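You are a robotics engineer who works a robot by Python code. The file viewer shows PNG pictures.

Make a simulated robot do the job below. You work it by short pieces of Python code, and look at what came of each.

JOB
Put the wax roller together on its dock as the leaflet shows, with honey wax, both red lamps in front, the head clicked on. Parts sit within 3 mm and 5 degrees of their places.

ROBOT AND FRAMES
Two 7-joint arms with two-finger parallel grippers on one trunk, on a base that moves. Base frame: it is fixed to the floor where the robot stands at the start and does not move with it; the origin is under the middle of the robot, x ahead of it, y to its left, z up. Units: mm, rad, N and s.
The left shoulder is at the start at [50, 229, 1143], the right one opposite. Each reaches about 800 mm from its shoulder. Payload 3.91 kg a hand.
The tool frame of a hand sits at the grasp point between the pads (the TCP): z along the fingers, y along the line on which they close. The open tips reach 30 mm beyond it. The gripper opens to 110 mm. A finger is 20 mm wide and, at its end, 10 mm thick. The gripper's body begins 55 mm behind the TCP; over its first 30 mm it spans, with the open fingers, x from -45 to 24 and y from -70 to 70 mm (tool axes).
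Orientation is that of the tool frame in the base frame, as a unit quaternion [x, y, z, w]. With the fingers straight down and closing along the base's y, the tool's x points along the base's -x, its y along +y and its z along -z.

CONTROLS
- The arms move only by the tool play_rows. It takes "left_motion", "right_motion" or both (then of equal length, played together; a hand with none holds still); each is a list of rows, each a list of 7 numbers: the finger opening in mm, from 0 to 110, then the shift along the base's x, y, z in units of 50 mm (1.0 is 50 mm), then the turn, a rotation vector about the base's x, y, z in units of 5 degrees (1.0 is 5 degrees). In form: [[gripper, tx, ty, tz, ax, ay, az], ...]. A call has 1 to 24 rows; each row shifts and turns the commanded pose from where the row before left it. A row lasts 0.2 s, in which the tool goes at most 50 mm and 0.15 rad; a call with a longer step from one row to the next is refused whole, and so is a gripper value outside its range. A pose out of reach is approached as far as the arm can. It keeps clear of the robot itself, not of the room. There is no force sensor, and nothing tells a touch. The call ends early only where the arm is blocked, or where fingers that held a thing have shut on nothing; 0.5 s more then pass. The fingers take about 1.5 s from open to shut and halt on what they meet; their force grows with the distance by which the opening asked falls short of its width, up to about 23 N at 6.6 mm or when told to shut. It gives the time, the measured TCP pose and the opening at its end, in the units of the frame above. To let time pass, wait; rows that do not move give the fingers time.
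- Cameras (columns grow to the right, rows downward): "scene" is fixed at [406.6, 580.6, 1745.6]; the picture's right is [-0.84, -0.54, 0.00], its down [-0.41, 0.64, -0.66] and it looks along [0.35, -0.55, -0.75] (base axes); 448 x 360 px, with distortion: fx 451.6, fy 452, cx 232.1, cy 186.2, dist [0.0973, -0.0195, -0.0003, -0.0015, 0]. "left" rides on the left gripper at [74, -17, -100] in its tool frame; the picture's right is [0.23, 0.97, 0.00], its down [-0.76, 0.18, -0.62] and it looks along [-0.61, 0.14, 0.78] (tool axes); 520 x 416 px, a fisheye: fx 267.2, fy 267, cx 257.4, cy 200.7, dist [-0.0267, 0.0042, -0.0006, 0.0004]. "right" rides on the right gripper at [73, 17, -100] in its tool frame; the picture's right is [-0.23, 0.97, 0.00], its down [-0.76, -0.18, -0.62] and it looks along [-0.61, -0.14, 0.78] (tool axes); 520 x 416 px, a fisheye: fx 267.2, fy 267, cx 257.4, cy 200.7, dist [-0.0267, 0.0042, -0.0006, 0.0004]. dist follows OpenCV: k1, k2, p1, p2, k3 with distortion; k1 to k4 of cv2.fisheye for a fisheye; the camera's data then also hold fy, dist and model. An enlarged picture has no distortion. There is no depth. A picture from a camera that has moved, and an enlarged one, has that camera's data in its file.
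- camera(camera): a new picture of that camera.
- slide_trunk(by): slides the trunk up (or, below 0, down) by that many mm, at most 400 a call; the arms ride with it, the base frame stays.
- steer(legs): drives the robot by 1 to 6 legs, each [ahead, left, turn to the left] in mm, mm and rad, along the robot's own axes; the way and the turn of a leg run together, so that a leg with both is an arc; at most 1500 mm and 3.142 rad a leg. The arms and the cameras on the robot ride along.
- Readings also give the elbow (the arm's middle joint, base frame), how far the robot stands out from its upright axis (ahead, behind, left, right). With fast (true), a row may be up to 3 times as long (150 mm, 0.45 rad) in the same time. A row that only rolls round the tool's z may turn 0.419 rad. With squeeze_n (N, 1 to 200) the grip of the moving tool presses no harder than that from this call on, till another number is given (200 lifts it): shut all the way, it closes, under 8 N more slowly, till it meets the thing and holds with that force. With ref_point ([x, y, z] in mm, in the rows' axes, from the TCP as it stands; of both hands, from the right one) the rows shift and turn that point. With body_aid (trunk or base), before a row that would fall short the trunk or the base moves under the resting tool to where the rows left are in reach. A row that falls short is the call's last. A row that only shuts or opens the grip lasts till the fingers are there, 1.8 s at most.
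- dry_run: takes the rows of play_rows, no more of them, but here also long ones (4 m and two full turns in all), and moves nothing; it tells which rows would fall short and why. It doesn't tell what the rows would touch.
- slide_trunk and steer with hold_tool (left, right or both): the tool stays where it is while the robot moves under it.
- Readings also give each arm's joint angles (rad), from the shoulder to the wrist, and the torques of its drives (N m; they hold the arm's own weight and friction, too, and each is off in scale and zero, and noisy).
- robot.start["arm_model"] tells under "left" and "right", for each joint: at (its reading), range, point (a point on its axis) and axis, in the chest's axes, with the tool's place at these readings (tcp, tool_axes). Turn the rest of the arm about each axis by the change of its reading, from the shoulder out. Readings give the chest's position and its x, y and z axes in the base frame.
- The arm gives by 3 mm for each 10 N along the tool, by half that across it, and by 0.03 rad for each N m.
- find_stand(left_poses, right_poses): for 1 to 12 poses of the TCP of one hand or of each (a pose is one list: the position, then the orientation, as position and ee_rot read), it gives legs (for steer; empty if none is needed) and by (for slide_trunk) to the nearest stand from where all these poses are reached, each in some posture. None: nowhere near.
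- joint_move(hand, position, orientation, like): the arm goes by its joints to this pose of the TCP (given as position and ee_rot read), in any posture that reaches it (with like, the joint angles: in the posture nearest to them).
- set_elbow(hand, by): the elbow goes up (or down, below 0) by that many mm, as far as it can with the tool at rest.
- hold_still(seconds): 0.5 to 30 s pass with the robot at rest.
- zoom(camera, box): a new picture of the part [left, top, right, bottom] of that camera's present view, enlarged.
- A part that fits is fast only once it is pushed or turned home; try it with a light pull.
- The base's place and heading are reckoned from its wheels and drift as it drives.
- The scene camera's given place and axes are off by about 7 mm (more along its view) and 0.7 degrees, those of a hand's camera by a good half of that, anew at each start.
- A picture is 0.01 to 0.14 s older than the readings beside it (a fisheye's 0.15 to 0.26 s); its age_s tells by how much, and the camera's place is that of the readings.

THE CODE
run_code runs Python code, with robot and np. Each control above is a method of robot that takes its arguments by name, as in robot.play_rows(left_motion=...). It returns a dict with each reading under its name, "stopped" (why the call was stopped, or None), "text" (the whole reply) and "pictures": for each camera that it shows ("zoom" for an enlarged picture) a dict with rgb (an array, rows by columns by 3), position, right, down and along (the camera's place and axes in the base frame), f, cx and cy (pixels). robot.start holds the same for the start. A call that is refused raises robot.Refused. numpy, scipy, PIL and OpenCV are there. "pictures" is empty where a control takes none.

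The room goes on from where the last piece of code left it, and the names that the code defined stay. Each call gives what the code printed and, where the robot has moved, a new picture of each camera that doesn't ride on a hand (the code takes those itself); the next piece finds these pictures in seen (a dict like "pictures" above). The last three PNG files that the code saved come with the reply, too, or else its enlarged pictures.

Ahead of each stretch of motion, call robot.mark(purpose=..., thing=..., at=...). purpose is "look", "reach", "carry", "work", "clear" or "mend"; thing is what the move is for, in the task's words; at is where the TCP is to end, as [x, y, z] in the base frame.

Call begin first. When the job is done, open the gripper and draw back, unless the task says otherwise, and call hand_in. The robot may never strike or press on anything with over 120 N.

Request:
begin()

```text
The code runs in /workdir/runs/start0.
clock: 0.0
left_position: [300.5, 185.4, 1104.3]
left_ee_rot: [0.0, 1.0, -0.001, 0.002]
left_opening: 109.8
left_joint angles: [-0.363, 2.368, 0.817, 2.264, -0.817, 1.318, -2.075]
left_joint torques: [4.8, 3.29, 2.62, -2.3, 0.09, 0.05, -0.01]
left_elbow: [147.5, 433.9, 1354.8]
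right_position: [399.2, -120.1, 1175.4]
right_ee_rot: [0.001, 1.0, 0.001, 0.002]
right_opening: 110.1
right_joint angles: [2.059, 0.586, -1.47, 1.724, -1.094, 1.857, -1.909]
right_joint torques: [7.04, 0.79, 5.33, -3.38, -0.15, -0.02, 0.13]
right_elbow: [285.9, -383.5, 1269.4]
trunk travel left (down, up): [-363.0, 140.0]
robot x, y, heading: [3.1, -2.9, 0.0]
stands out: [444.0, 295.0, 506.0, 446.0]
chest position: [0.6, 0.8, 1141.7]
chest axes: [[1.0, 0.0, 0.0], [0.0, 1.0, 0.0], [0.0, 0.0, 1.0]]
at 0 s; pictures: scene
```

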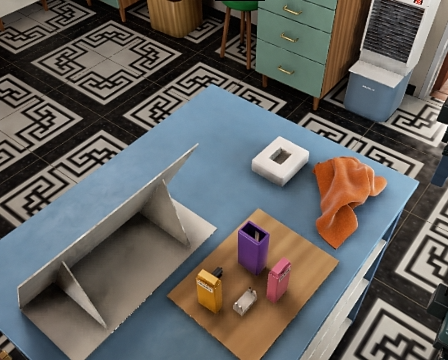

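```python
from PIL import Image
import json
print(robot.start.keys())
print(robot.start['text'])
print(robot.start['arm_model'])
def sv(p,name): Image.fromarray(p['rgb']).save(name)
z=robot.zoom(camera='scene',box=[180,200,310,330]); 
print(z['text']); p=z['pictures']['zoom']; print({k:v for k,v in p.items() if k!='rgb'}, p['rgb'].shape)
sv(p,'z1.png')
l=robot.camera(camera='left'); sv(l['pictures']['left'],'l.png')
r=robot.camera(camera='right'); sv(r['pictures']['right'],'r.png')
print({k:v for k,v in r['pictures']['right'].items() if k!='rgb'})
```

```text
dict_keys(['stopped', 'text', 'clock', 'left_position', 'left_ee_rot', 'left_opening', 'left_joint angles', 'left_joint torques', 'left_elbow', 'right_position', 'right_ee_rot', 'right_opening', 'right_joint angles', 'right_joint torques', 'right_elbow', 'trunk travel left (down, up)', 'robot x, y, heading', 'stands out', 'chest position', 'chest axes', 'pictures', 'arm_model'])
clock: 0.0
left_position: [300.5, 185.4, 1104.3]
left_ee_rot: [0.0, 1.0, -0.001, 0.002]
left_opening: 109.8
left_joint angles: [-0.363, 2.368, 0.817, 2.264, -0.817, 1.318, -2.075]
left_joint torques: [4.8, 3.29, 2.62, -2.3, 0.09, 0.05, -0.01]
left_elbow: [147.5, 433.9, 1354.8]
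right_position: [399.2, -120.1, 1175.4]
right_ee_rot: [0.001, 1.0, 0.001, 0.002]
right_opening: 110.1
right_joint angles: [2.059, 0.586, -1.47, 1.724, -1.094, 1.857, -1.909]
right_joint torques: [7.04, 0.79, 5.33, -3.38, -0.15, -0.02, 0.13]
right_elbow: [285.9, -383.5, 1269.4]
trunk travel left (down, up): [-363.0, 140.0]
robot x, y, heading: [3.1, -2.9, 0.0]
stands out: [444.0, 295.0, 506.0, 446.0]
chest position: [0.6, 0.8, 1141.7]
chest axes: [[1.0, 0.0, 0.0], [0.0, 1.0, 0.0], [0.0, 0.0, 1.0]]
{'left': {'at': [-0.36285, 2.36894, 0.81647, 2.26387, -0.81716, 1.31842, -2.07432], 'range': [[-1.15192, 2.96706], [-0.40143, 2.56563], [-2.56563, 2.56563], [0.03491, 2.51327], [-2.86234, 2.86234], [-2.00713, 2.00713], [-3.00197, 3.00197]], 'point': [[50.0, 164.6, 0.0], [50.0, 229.0, 0.0], [73.6, 293.9, 62.3], [145.2, 435.0, 212.2], [204.6, 357.7, 201.5], [300.3, 184.8, 150.8], [300.4, 184.8, 95.8]], 'axis': [[0.0, -1.0, 0.0], [0.9349, 0.0, -0.355], [-0.2542, -0.698, -0.6694], [0.5116, 0.4903, -0.7056], [-0.469, 0.8474, 0.2488], [0.8751, 0.484, 0.0009], [-0.0013, 0.0003, 1.0]], 'slides': [False, False, False, False, False, False, False], 'tcp': [300.6, 184.7, -39.2], 'tool_axes': [[-1.0, -0.0017, -0.0013], [-0.0017, 1.0, -0.0004], [0.0013, -0.0003, -1.0]]}, 'right': {'at': [2.05984, 0.58678, -1.46869, 1.72491, -1.09432, 1.85773, -1.90922], 'range': [[-1.15192, 2.96706], [-0.40143, 2.56563], [-2.56563, 2.56563], [0.03491, 2.51327], [-2.86234, 2.86234], [-2.00713, 2.00713], [-3.00197, 3.00197]], 'point': [[50.0, -164.6, 0.0], [50.0, -229.0, 0.0], [118.4, -280.5, 36.4], [286.7, -384.1, 128.2], [333.3, -305.7, 164.3], [398.6, -121.4, 222.4], [398.7, -121.3, 167.4]], 'axis': [[0.0, -1.0, 0.0], [0.4697, 0.0, -0.8828], [0.7351, -0.5537, 0.3912], [-0.5171, -0.0849, 0.8517], [0.3204, 0.9036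, 0.2845], [-0.9425, 0.3343, -0.0004], [0.0009, 0.0014, -1.0]], 'slides': [False, False, False, False, False, False, False], 'tcp': [398.8, -121.2, 32.4], 'tool_axes': [[-1.0, 0.0025, -0.0009], [0.0025, 1.0, 0.0014], [0.0009, 0.0014, -1.0]]}}
2.79 times; it has an f, cx and cy of its own
{'position': array([ 406.6,  580.6, 1745.6]), 'right': array([-0.8429, -0.5381,  0.    ]), 'down': array([-0.4055,  0.6351, -0.6574]), 'along': array([ 0.3538, -0.5541, -0.7535]), 'f': 1258.2, 'cx': 188.1, 'cy': -38.3, 'age_s': 0.101} (358, 448, 3)
{'position': array([ 325.4, -103.1, 1275.9]), 'right': array([0.2307, 0.973 , 0.0014]), 'down': array([ 0.7604, -0.1813,  0.6238]), 'along': array([ 0.6072, -0.1428, -0.7817]), 'f': 267.2, 'cx': 257.4, 'cy': 200.7, 'fy': 267.0, 'dist': array([-0.0267,  0.0042, -0.0006,  0.0004]), 'model': 'fisheye', 'age_s': 0.191}
at 0 s; pictures: z1.png, l.png, r.png
```

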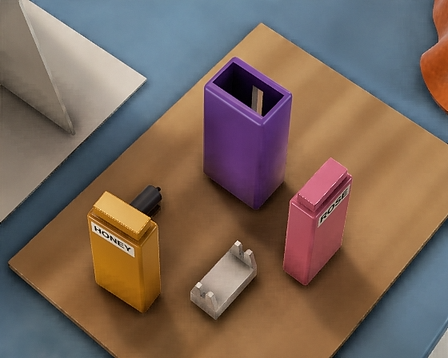

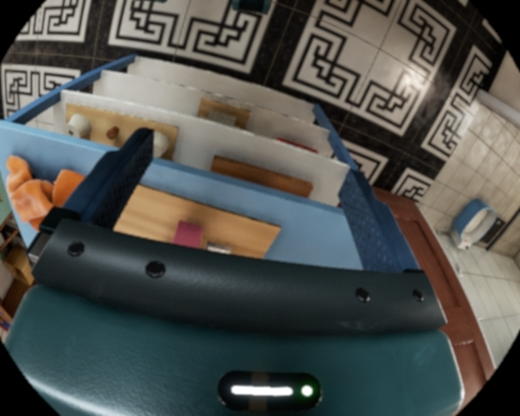

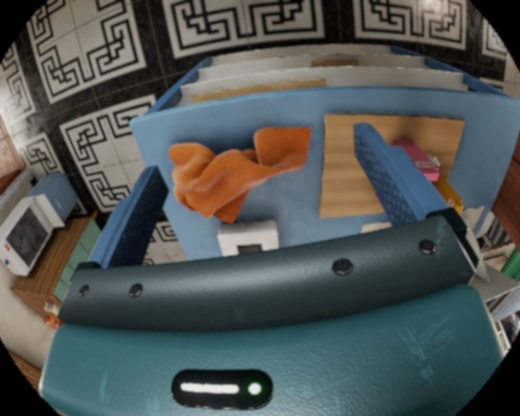

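```python
def zs(box,name,cam='scene',scale=2):
    z=robot.zoom(camera=cam,box=box); p=z['pictures']['zoom']
    im=Image.fromarray(p['rgb']); im=im.resize((im.width*scale,im.height*scale),Image.LANCZOS); im.save(name); return p
pa=zs([0,130,240,360],'z1.png')
pb=zs([240,125,320,195],'z2.png')
pc=zs([0,0,448,360],'z3.png')
```

```text
at 0 s; pictures: z1.png, z2.png, z3.png
```

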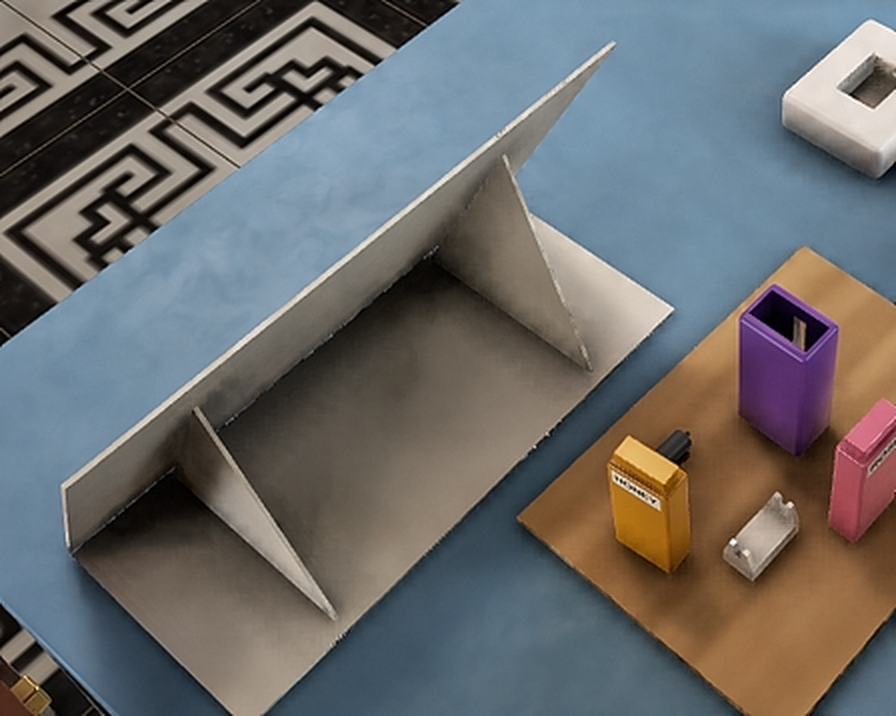

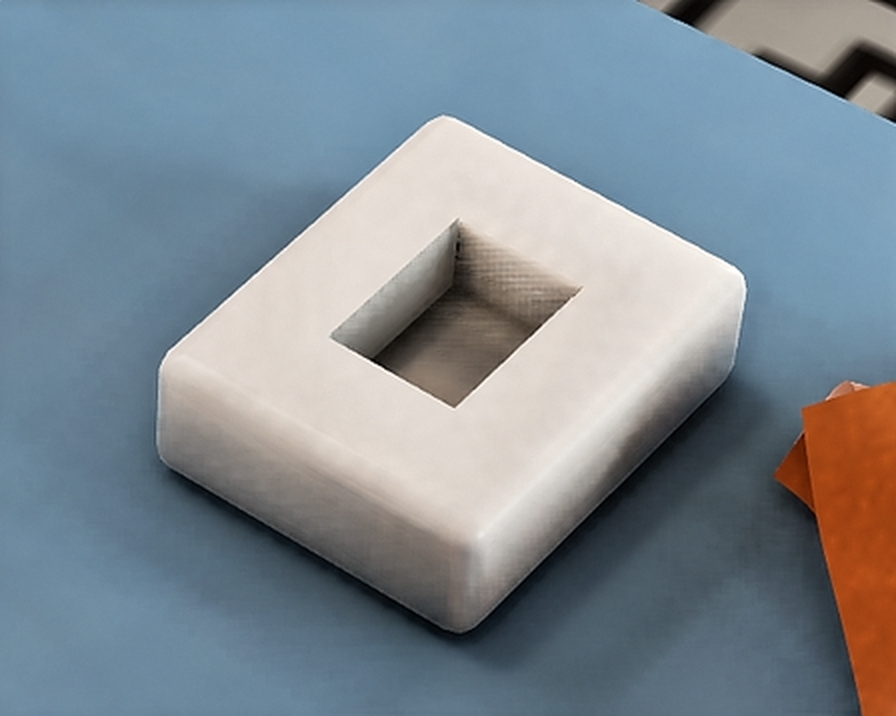

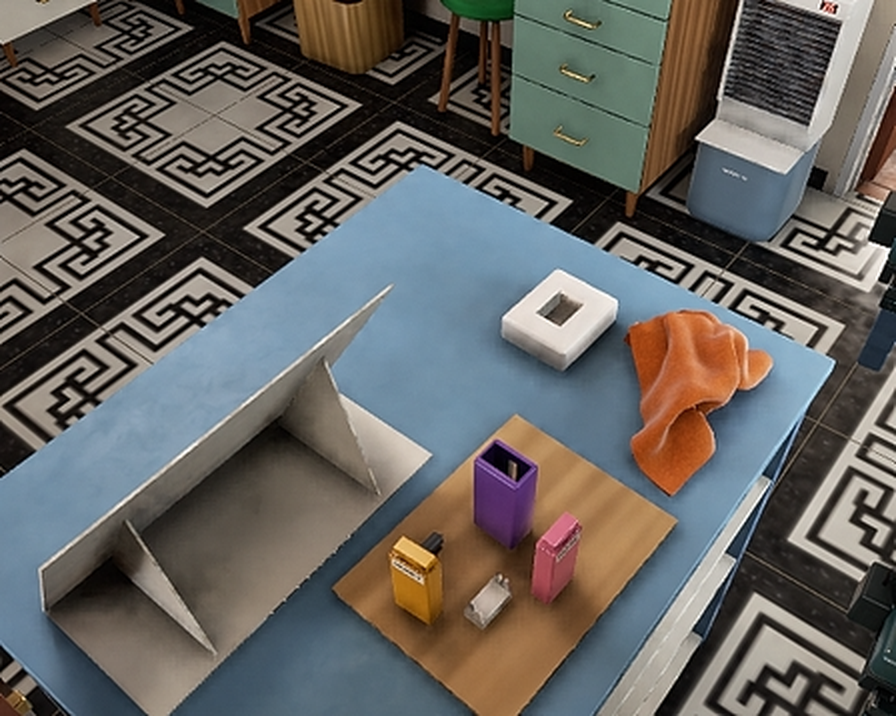

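```python
import cv2
from scipy.spatial.transform import Rotation as Rot
np.set_printoptions(precision=2,suppress=True,linewidth=160)
def camR(p):
    M=np.array([p['right'],p['down'],p['along']],float).T
    u,s,vt=np.linalg.svd(M); return u@vt
def ray(p,uv):
    uv=np.array(uv,float).reshape(-1,1,2)
    K=np.array([[p['f'],0,p['cx']],[0,p.get('fy',p['f']),p['cy']],[0,0,1]])
    if p.get('model')=='fisheye': n=cv2.fisheye.undistortPoints(uv,K,np.array(p['dist'],float))
    elif p.get('dist') is not None: n=cv2.undistortPoints(uv,K,np.array(p['dist'],float))
    else: n=cv2.undistortPoints(uv,K,None)
    d=camR(p)@np.append(n.ravel(),1); return np.array(p['position'],float), d/np.linalg.norm(d)
def proj(p,X):
    X=np.atleast_2d(np.array(X,float)); c=(X-np.array(p['position']))@camR(p)
    K=np.array([[p['f'],0,p['cx']],[0,p.get('fy',p['f']),p['cy']],[0,0,1]])
    if p.get('model')=='fisheye': o,_=cv2.fisheye.projectPoints(c.reshape(-1,1,3),np.zeros(3),np.zeros(3),K,np.array(p['dist'],float))
    else: o,_=cv2.projectPoints(c,np.zeros(3),np.zeros(3),K,None if p.get('dist') is None else np.array(p['dist'],float))
    return o.reshape(-1,2)
def onz(p,uv,z):
    o,d=ray(p,uv); return o+d*(z-o[2])/d[2]
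def tri(*obs):
    A=np.zeros((3,3));b=np.zeros(3);rs=[ray(p,uv) for p,uv in obs]
    for o,d in rs:
        M=np.eye(3)-np.outer(d,d);A+=M;b+=M@o
    X=np.linalg.solve(A,b)
    return X,[round(float(np.linalg.norm(np.cross(X-o,d))),1) for o,d in rs]
def h(uv,s=2): return ((uv[0]+.5)/s-.5,(uv[1]+.5)/s-.5)
S0=robot.start['pictures']['scene']; R0=r['pictures']['right']; L0=l['pictures']['left']
print({k:v for k,v in S0.items() if k!='rgb'})
print(tri((pc,h((516,415))),(R0,(320,217))))
print(tri((pc,h((677,521))),(R0,(324,114))))
print(tri((pc,h((834,362))),(R0,(132,120))))
pr=zs([300,90,490,240],'z1.png','right')
pr2=zs([190,190,310,280],'z2.png','right')
pl=zs([100,160,300,280],'z3.png','left')
```

```text
{'position': array([ 406.6,  580.6, 1745.6]), 'right': array([-0.84, -0.54,  0.  ]), 'down': array([-0.41,  0.64, -0.66]), 'along': array([ 0.35, -0.55, -0.75]), 'f': 451.6, 'cx': 232.1, 'cy': 186.2, 'fy': 452.0, 'dist': array([ 0.1 , -0.02, -0.  , -0.  ,  0.  ]), 'model': 'radial', 'age_s': 0.101}
(array([734.67, -56.61, 845.41]), [1.9, 1.9])
(array([501.42, -24.9 , 840.11]), [1.2, 1.2])
(array([ 424.74, -366.52,  836.63]), [0.0, 0.0])
at 0 s; pictures: z1.png, z2.png, z3.png
```

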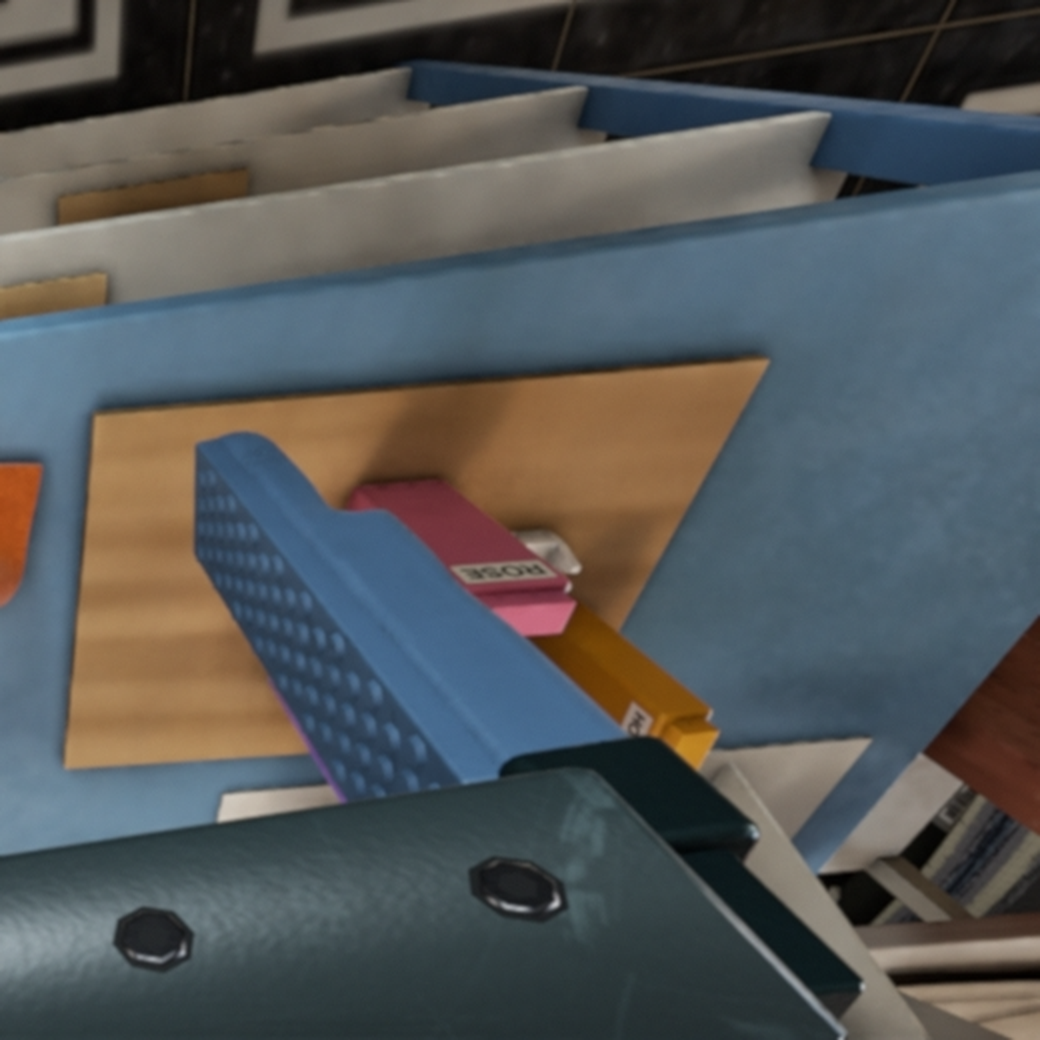

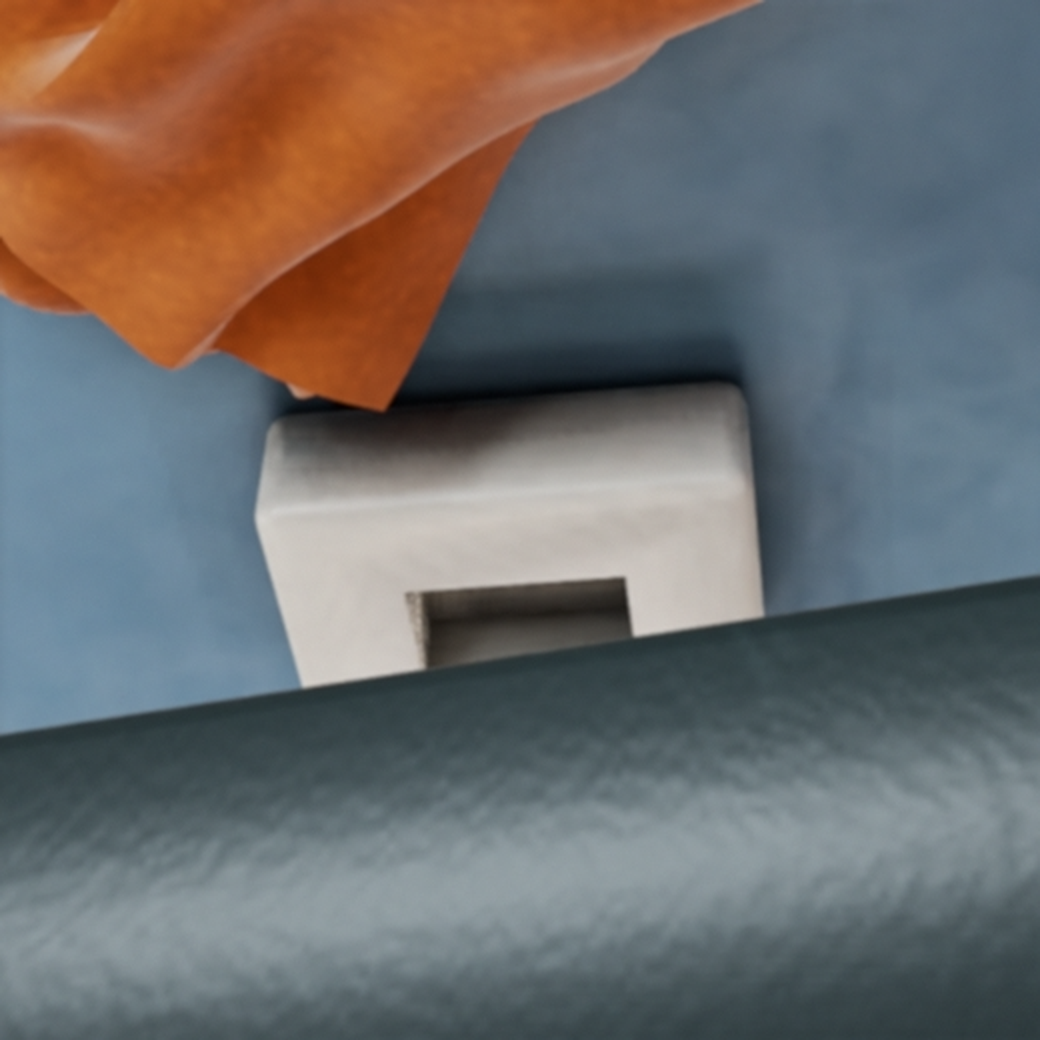

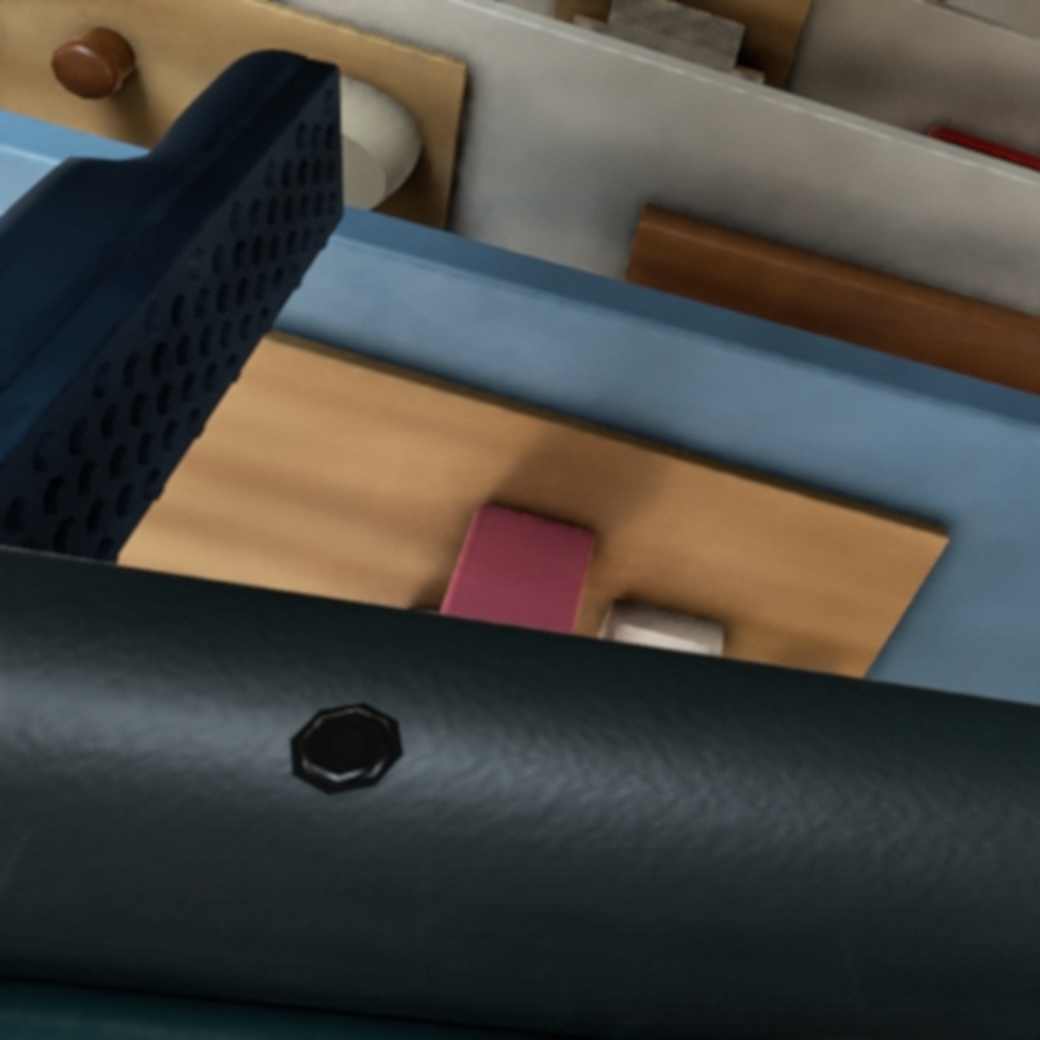

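```python
zt=837
for n,uv in dict(tab_far_right=(420,166),tab_near_right=(834,362),tab_far=(0,478),tab_left=(0,660),tab_left2=(70,715),near2=(610,715)).items(): print(n,onz(pc,h(uv),zt))
for n,uv in dict(base_nr=(674,310),base_fl=(72,556),gus_r_back=(437,255),gus_r_front=(591,370),gus_l_back=(178,470),gus_l_front=(333,617)).items(): print(n,onz(pa,h(uv),zt+3))
for z_ in (950,1000,1050,1100):
    print(z_,onz(pa,h((612,43)),z_),onz(pa,h((64,487)),z_),onz(pa,h((506,157)),z_-50),onz(pa,h((197,408)),z_-50))
print('dock',tri((pb,h((455,408))),(pr2,h((625,577)))),tri((pb,h((583,287))),(pr2,h((405,592)))))
for uv in [(455,408),(583,287),(458,218),(330,336)]: print(onz(pb,h(uv),868))
p1=zs([228,210,288,280],'z1.png')
p2=zs([188,258,248,318],'z2.png')
p3=zs([222,275,272,325],'z3.png')
```

```text
tab_far_right [1131.83 -425.14  837.  ]
tab_near_right [ 424.74 -366.14  837.  ]
tab_far [1208.18  354.49  837.  ]
tab_left [1022.7   504.82  837.  ]
tab_left2 [917.59 505.1  837.  ]
near2 [465.5  216.47 837.  ]
base_nr [788.82  50.84 840.  ]
base_fl [1021.38  444.7   840.  ]
gus_r_back [980.08 108.42 840.  ]
gus_r_front [810.71 130.76 840.  ]
gus_l_back [1009.87  358.69  840.  ]
gus_l_front [840.53 381.06 840.  ]
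950 [932.01 -77.89 950.  ] [987.55 432.33 950.  ] [959.94  33.57 900.  ] [994.95 332.24 900.  ]
1000 [ 898.99  -36.51 1000.  ] [ 951.04  441.65 1000.  ] [927.22  65.92 950.  ] [960.16 346.93 950.  ]
1050 [ 865.97    4.88 1050.  ] [ 914.53  450.96 1050.  ] [ 894.51   98.26 1000.  ] [ 925.37  361.61 1000.  ]
1100 [ 832.95   46.26 1100.  ] [ 878.02  460.28 1100.  ] [ 861.79  130.61 1050.  ] [ 890.59  376.3  1050.  ]
dock (array([ 747.1 , -190.73,  881.54]), [3.4, 3.4]) (array([ 739.78, -248.6 ,  881.15]), [3.4, 3.4])
[ 749.77 -198.93  868.  ]
[ 742.33 -257.05  868.  ]
[ 783.37 -262.46  868.  ]
[ 790.48 -204.39  868.  ]
at 0 s; pictures: z1.png, z2.png, z3.png
```

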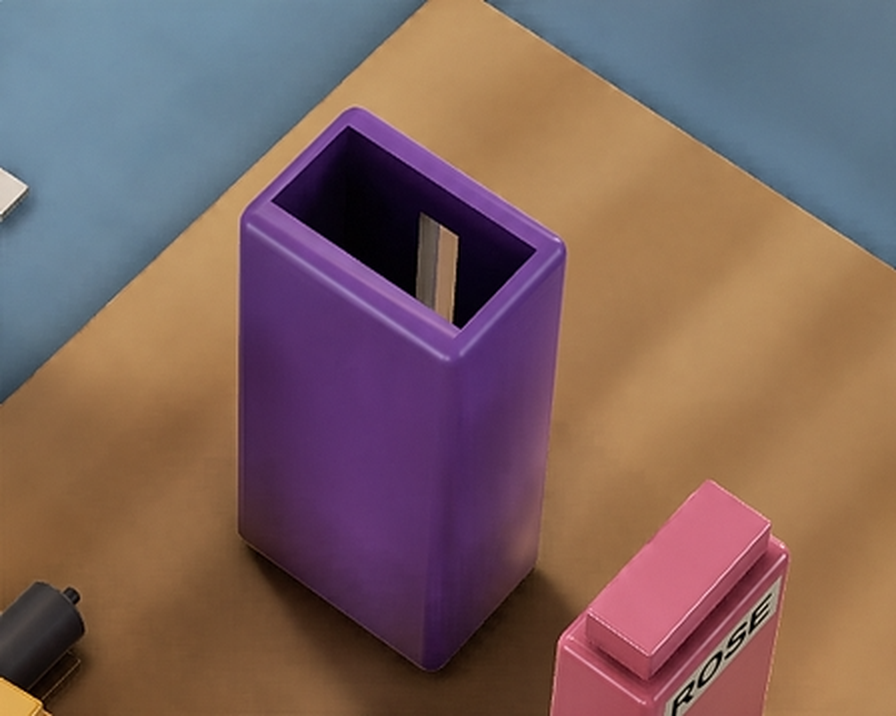

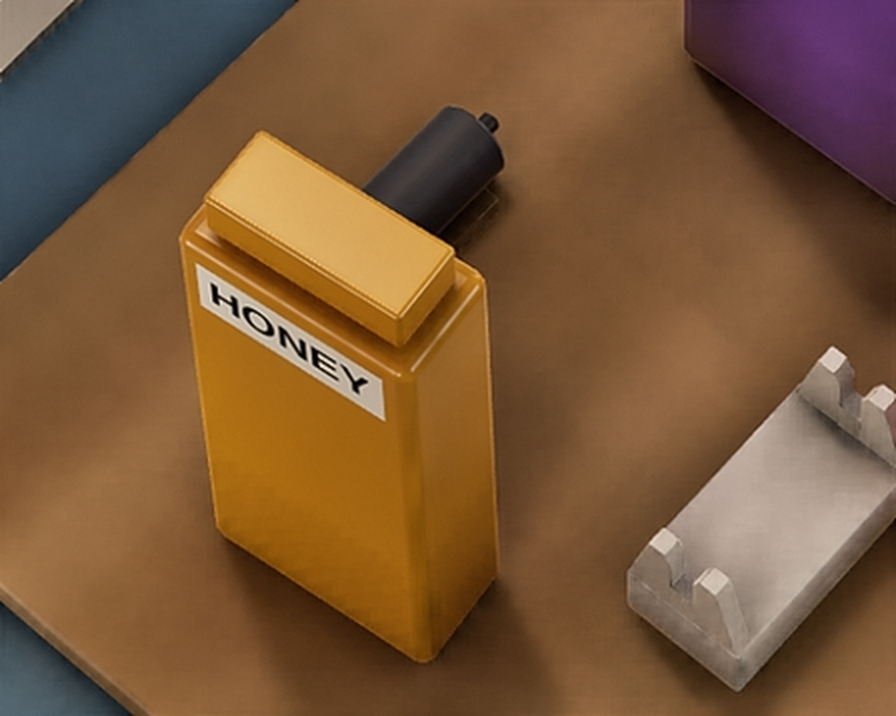

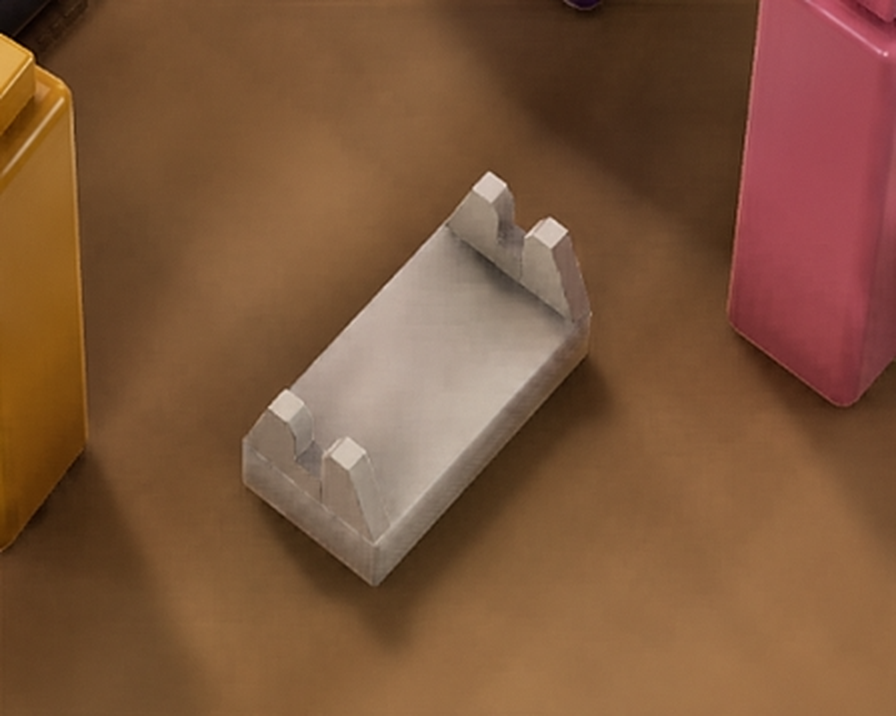

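```python
for n,uv in dict(cooler_a=(690,215),cooler_b=(765,243),cooler_c=(800,205),chest_a=(630,217),chest_b=(530,172),stool=(497,136),stool2=(443,112),basket=(350,75),basket2=(400,50),cab=(243,42),cab2=(10,65),door=(850,195)).items(): print(n,onz(pc,h(uv),0))
for n,uv in dict(a=(365,180),b=(415,200),c=(400,215),d=(470,125),e=(315,107)).items(): print('L',n,onz(L0,uv,0))
for n,uv in dict(base1=(250,10),base2=(225,3),base3=(272,3),b4=(160,2)).items(): print('L',n,onz(L0,uv,0),onz(L0,uv,200))
q1=zs([300,60,520,330],'z1.png','left')
q2=zs([100,0,340,140],'z2.png','left')
q3=zs([0,20,220,300],'z3.png','right')
```

```text
cooler_a [  986.27 -1585.49     0.  ]
cooler_b [  753.27 -1584.72     0.  ]
cooler_c [  725.77 -1807.51     0.  ]
chest_a [ 1132.86 -1480.91     0.  ]
chest_b [ 1492.28 -1511.29     0.  ]
stool [ 1679.   -1620.68     0.  ]
stool2 [ 1903.79 -1641.16     0.  ]
basket [ 2307.52 -1656.76     0.  ]
basket2 [ 2255.95 -1890.14     0.  ]
cab [ 2777.62 -1624.19     0.  ]
cab2 [ 3374.   -1054.45     0.  ]
door [  613.37 -1936.25     0.  ]
L a [872.83 956.17   0.  ]
L b [ 919.62 1398.75    0.  ]
L c [1063.07 1355.67    0.  ]
L d [ 299.37 1504.74    0.  ]
L e [548.23 523.31   0.  ]
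L base1 [175.93 124.15   0.  ] [184.64 131.52 200.  ]
L base2 [163.62  13.85   0.  ] [174.38  39.53 200.  ]
L base3 [122.22 205.88   0.  ] [139.85 199.67 200.  ]
L b4 [ 187.66 -274.41    0.  ] [ 194.42 -200.86  200.  ]
at 0 s; pictures: z1.png, z2.png, z3.png
```

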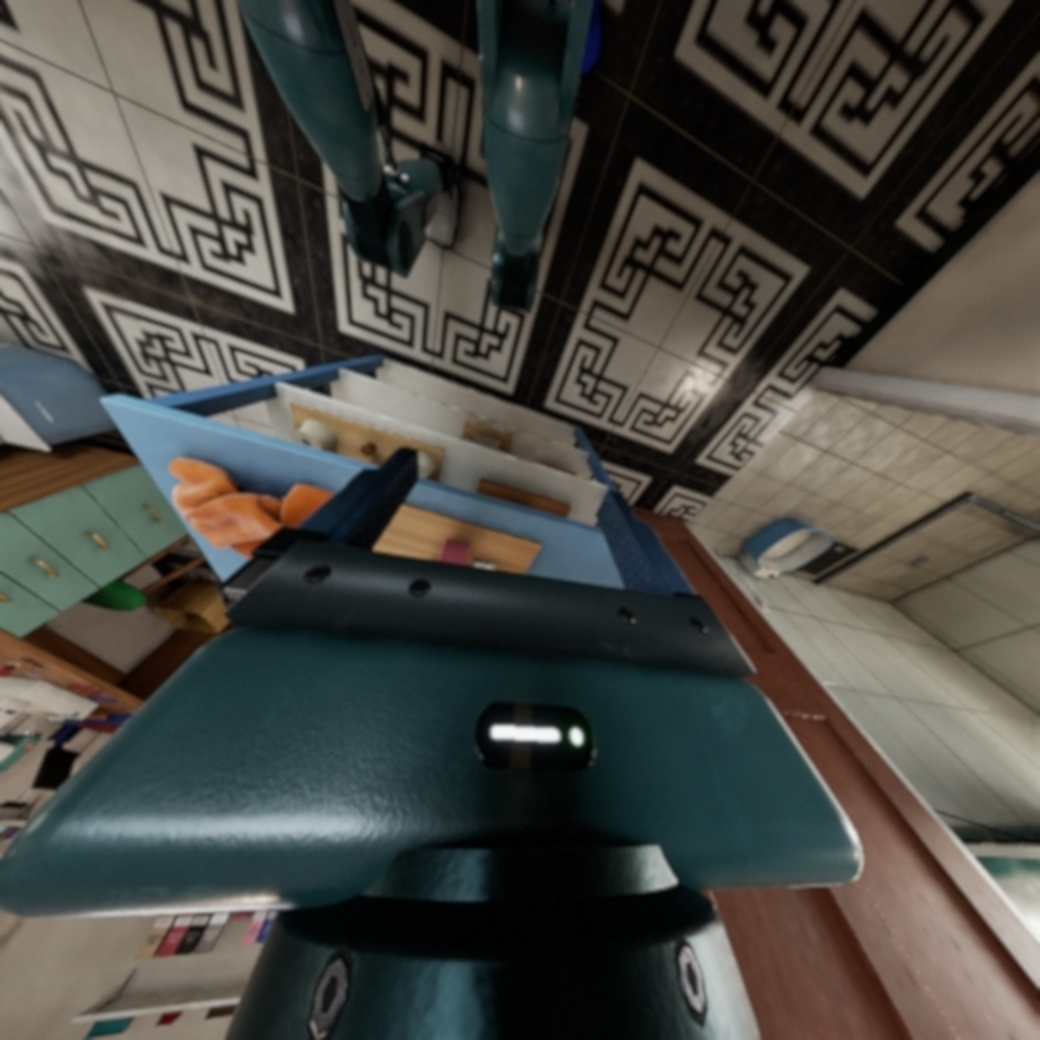

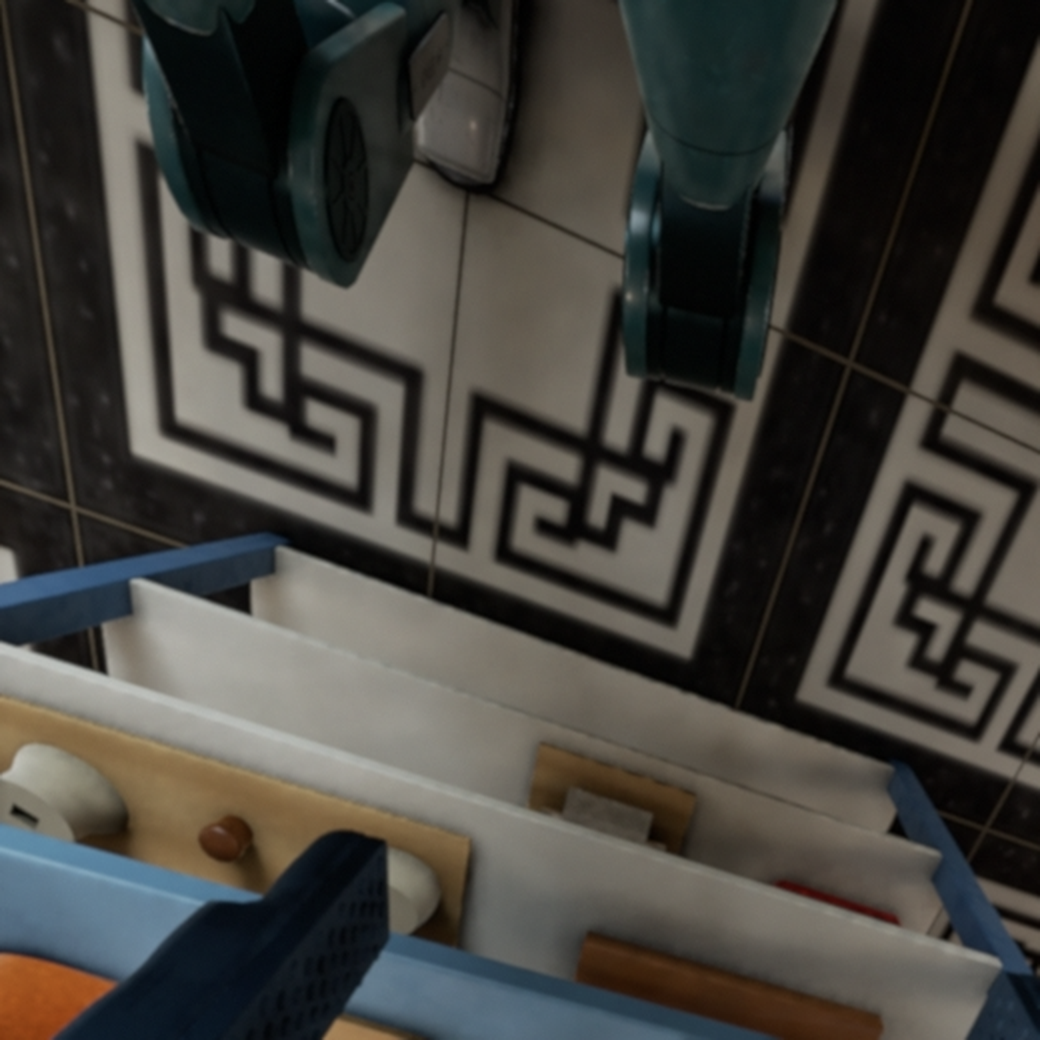

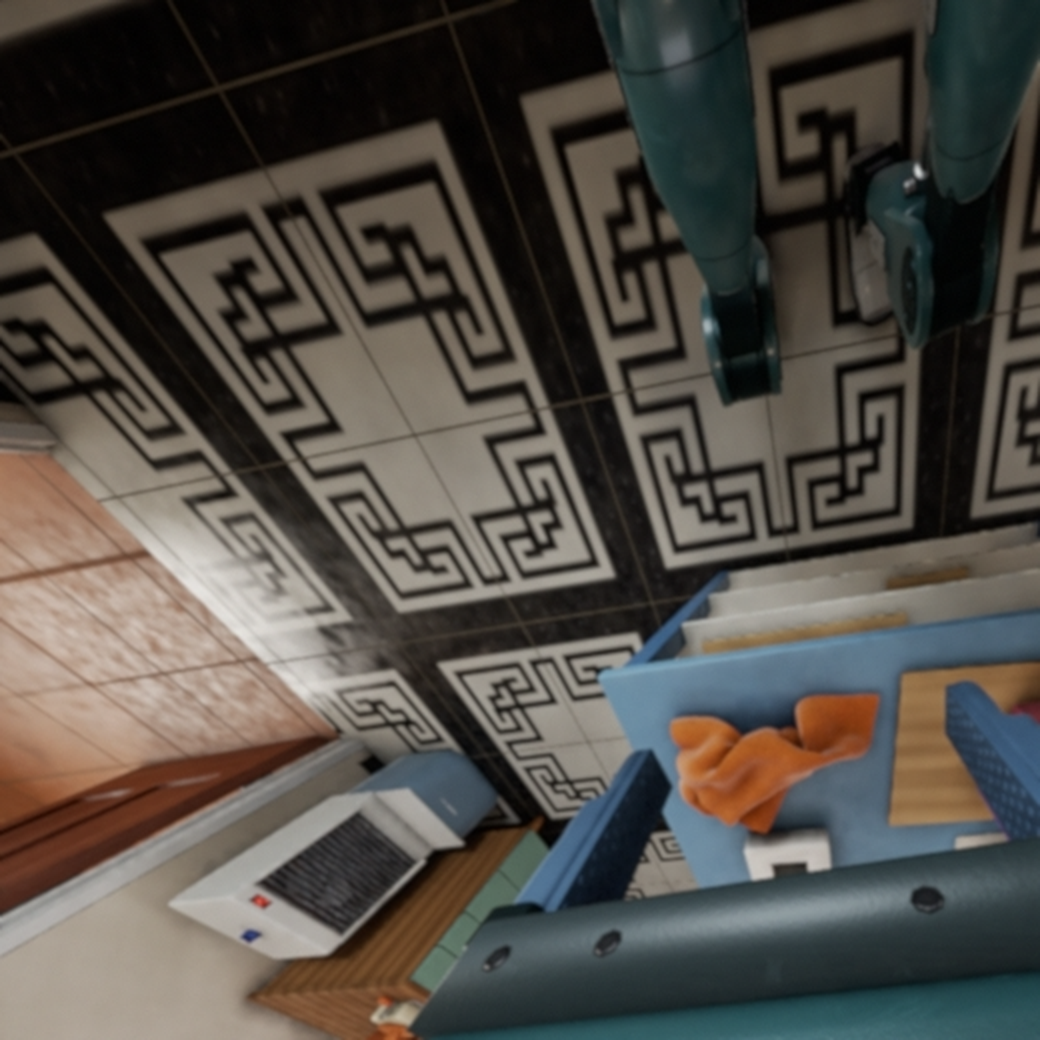

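```python
print('knee R',tri((q2,h((345,285))),(q3,h((778,392)))))
print('knee L',tri((q2,h((632,378))),(q3,h((918,347)))))
print('shelf R top',tri((q2,h((135,580))),(q3,h((683,623)))))
print('shelf R low',tri((q2,h((278,547))),(q3,h((729,572)))))
print('shelf L top',tri((q2,h((998,960))),(pr,h((830,114)))))
print('shelf L mid',tri((q2,h((940,852))),(pr,h((587,89)))))
print('shelf L low',tri((q2,h((892,768))),(pr,h((411,68)))))
print('table corner',tri((q1,h((104,397))),(q3,h((601,672)))))
def Rt(yaw,pitch=0,roll=0):
    # fingers down; yaw about base z; pitch>0 leans the fingers toward the tool's -x (away from its camera)
    return Rot.from_euler('z',yaw,degrees=True)*Rot.from_euler('y',-pitch,degrees=True)*Rot.from_euler('x',roll,degrees=True)*Rot.from_quat([0,1,0,0])
for yaw in (180,135,-135,90,-90):
    try:
        o=robot.find_stand(left_poses=[[920,220,1190]+list(Rt(yaw).as_quat())]); print(yaw,o['text'])
    except Exception as e: print(yaw,e)
```

```text
knee R (array([ 196.99, -102.71,  446.39]), [7.7, 7.7])
knee L (array([201.93, 100.11, 466.1 ]), [5.6, 5.6])
shelf R top (array([ 524.91, -516.86,   44.47]), [3.4, 3.4])
shelf R low (array([ 433.75, -323.72,   81.87]), [10.1, 10.1])
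shelf L top (array([513.94, 486.5 , 611.85]), [0.9, 0.9])
shelf L mid (array([515.02, 489.54, 373.86]), [2.4, 2.4])
shelf L low (array([512.25, 484.69,  87.03]), [6.0, 6.0])
table corner (array([ 424.08, -360.12,  846.98]), [3.9, 3.9])
180 legs: [[150.0, 150.0, 0.0], [0.0, 0.0, -1.047]]
by: 100.0
135 legs: [[150.0, 150.0, 0.0], [0.0, 0.0, -1.047]]
by: 100.0
-135 legs: [[150.0, 150.0, 0.0], [0.0, 0.0, -1.047]]
by: 100.0
90 legs: [[150.0, 150.0, 0.0], [0.0, 0.0, -1.047]]
by: 100.0
-90 legs: [[150.0, 150.0, 0.0], [0.0, 0.0, -1.047]]
by: 100.0
at 0 s; pictures: scene
```

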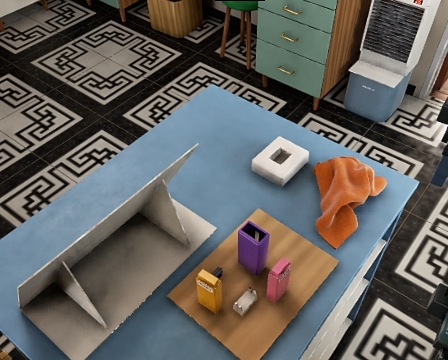

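```python
w1=zs([110,0,410,24],'z1.png','left',1)
w2=zs([110,0,410,24],'z2.png','right',1)
from scipy.optimize import least_squares
AM=robot.start['arm_model']
def fk(hand,q):
    m=AM[hand]; T=np.eye(4); pts=[]
    for i in range(7):
        p=np.array(m['point'][i]); a=np.array(m['axis'][i]); a=a/np.linalg.norm(a)
        pts.append(T[:3,:3]@p+T[:3,3])
        Rr=Rot.from_rotvec(a*(q[i]-m['at'][i])).as_matrix(); Ti=np.eye(4); Ti[:3,:3]=Rr; Ti[:3,3]=p-Rr@p; T=T@Ti
    return T[:3,:3]@np.array(m['tcp'])+T[:3,3], T[:3,:3]@np.array(m['tool_axes']).T, np.array(pts)
for hand in ('left','right'):
    t,Rm,pts=fk(hand,AM[hand]['at']); print(np.linalg.norm(pts[3]-pts[1]),np.linalg.norm(pts[5]-pts[3]),np.linalg.norm(t-pts[5]))
    for e in (0.035,0.2,0.4,0.6,0.8,1.0,1.5,2.0,2.5):
        q=list(AM[hand]['at']); q[3]=e; t,Rm,pts=fk(hand,q); print(e,round(np.linalg.norm(pts[5]-pts[1])),end='; ')
    print()
```

```text
310.68936254722337 300.7091784432261 190.00026315771248
0.035 611; 0.2 611; 0.4 606; 0.6 595; 0.8 578; 1.0 555; 1.5 474; 2.0 363; 2.5 230; 
310.67368733125755 300.6768032289821 190.00021052619917
0.035 611; 0.2 611; 0.4 606; 0.6 595; 0.8 577; 1.0 555; 1.5 474; 2.0 363; 2.5 230;
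at 0 s; pictures: z1.png, z2.png
```

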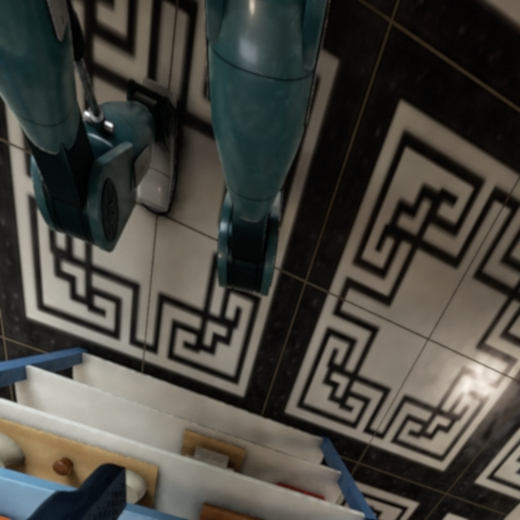

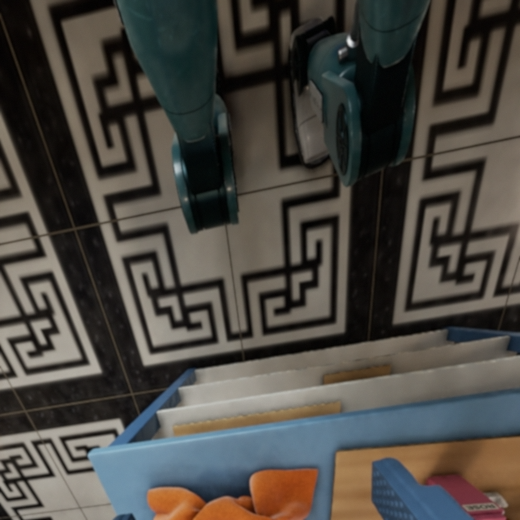

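```python
for p in (w1,w2,q1,q3):
    print({k:v for k,v in p.items() if k!='rgb'})
    print([onz(p,(u,0),850) for u in (130,260,400)])
zb=842
def vert(p,top,bot,zb):
    B=onz(p,h(bot),zb); o,d=ray(p,h(top)); t=((B-o)[:2]@d[:2])/(d[:2]@d[:2]); return B,o+d*t
print('housing',vert(p1,(450,358),(430,672),zb),vert(p1,(240,216),(238,540),zb),vert(p1,(567,243),(538,565),zb))
print('honey',vert(p2,(412,378),(424,662),zb),vert(p2,(180,236),(217,530),zb))
print('head',vert(p3,(377,545),(376,585),zb))
for uv in [(376,585),(243,481),(589,353)]: print(onz(p3,h(uv),zb))
print('roller',onz(p2,h((490,120)),zb+12))
```

```text
{'position': array([ 228.4,  168.5, 1204.4]), 'right': array([-0.23,  0.97, -0.  ]), 'down': array([0.76, 0.18, 0.62]), 'along': array([ 0.61,  0.14, -0.78]), 'f': 305.1, 'cx': 253.5, 'cy': 555.6, 'age_s': 0.207}
[array([101.38,  61.77, 850.  ]), array([ 83.4 , 138.46, 850.  ]), array([ 64.03, 221.05, 850.  ])]
{'position': array([ 325.4, -103.1, 1275.9]), 'right': array([0.23, 0.97, 0.  ]), 'down': array([ 0.76, -0.18,  0.62]), 'along': array([ 0.61, -0.14, -0.78]), 'f': 305.1, 'cx': 253.5, 'cy': 555.6, 'age_s': 0.191}
[array([ 132.03, -148.99,  850.  ]), array([153.81, -56.91, 850.  ]), array([177.27,  42.31, 850.  ])]
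{'position': array([ 228.4,  168.5, 1204.4]), 'right': array([-0.23,  0.97, -0.  ]), 'down': array([0.76, 0.18, 0.62]), 'along': array([ 0.61,  0.14, -0.78]), 'f': 121.2, 'cx': 259.8, 'cy': 259.8, 'age_s': 0.207}
[array([ 97.81, -46.28, 850.  ]), array([ 56.83, 128.47, 850.  ]), array([ 12.71, 316.62, 850.  ])]
{'position': array([ 325.4, -103.1, 1275.9]), 'right': array([0.23, 0.97, 0.  ]), 'down': array([ 0.76, -0.18,  0.62]), 'along': array([ 0.61, -0.14, -0.78]), 'f': 186.7, 'cx': 400.2, 'cy': 400.2, 'age_s': 0.191}
[array([  52.96, -336.57,  850.  ]), array([  85.11, -200.55,  850.  ]), array([119.77, -53.92, 850.  ])]
housing (array([640.85, 112.24, 842.  ]), array([641.71, 112.67, 965.18])) (array([694.28, 106.52, 842.  ]), array([694.9 , 106.9 , 966.85])) (array([634.27,  75.89, 842.  ]), array([635.43,  76.41, 966.27]))
honey (array([667.36, 235.76, 842.  ]), array([666.71, 235.27, 944.86])) (array([712.72, 234.76, 842.  ]), array([712.98, 234.98, 946.34]))
head (array([617.92, 210.35, 842.  ]), array([617.98, 210.39, 855.02]))
[617.92 210.35 842.  ]
[643.02 207.04 842.  ]
[610.48 161.85 842.  ]
roller [713.79 143.94 854.  ]
at 0 s; pictures: none, as the robot has not moved
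```

```python
th=np.radians(25); D=np.array([222.,218.])
V=np.array([[np.sin(th)/th,-(1-np.cos(th))/th],[(1-np.cos(th))/th,np.sin(th)/th]])
l1=np.linalg.solve(V,D*0.55); l2=Rot.from_euler('z',-th).as_matrix()[:2,:2]@(D*0.45)
print(l1,l2)
robot.mark(purpose='look',thing='leaflet',at=[635,275,1265])
o=robot.slide_trunk(by=90); print(o['text'])
k1=zs([110,0,410,24],'z1.png','left',2)
k2=zs([110,0,410,24],'z2.png','right',2)
```

```text
[146.31  91.35] [132.    46.69]
clock: 1.6
left_position: [301.1, 185.3, 1192.9]
left_ee_rot: [0.0, 1.0, -0.001, 0.002]
left_opening: 109.8
left_joint angles: [-0.363, 2.37, 0.815, 2.265, -0.817, 1.316, -2.073]
left_joint torques: [4.98, 3.53, 2.79, -2.37, 0.17, 0.17, -0.08]
left_elbow: [144.6, 435.1, 1447.1]
right_position: [399.7, -121.1, 1263.9]
right_ee_rot: [0.001, 1.0, 0.001, 0.001]
right_opening: 110.1
right_joint angles: [2.058, 0.588, -1.468, 1.726, -1.096, 1.857, -1.908]
right_joint torques: [7.44, 0.48, 5.49, -3.63, -0.01, 0.1, 0.12]
right_elbow: [288.2, -383.3, 1361.5]
trunk travel left (down, up): [-453.0, 50.0]
robot x, y, heading: [3.1, -2.9, 0.0]
stands out: [444.0, 295.0, 506.0, 446.0]
chest position: [0.0, 1.3, 1232.1]
chest axes: [[1.0, 0.0, -0.0002], [0.0, 1.0, 0.0], [0.0002, 0.0, 1.0]]
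at 2 s; pictures: scene, z1.png, z2.png
```

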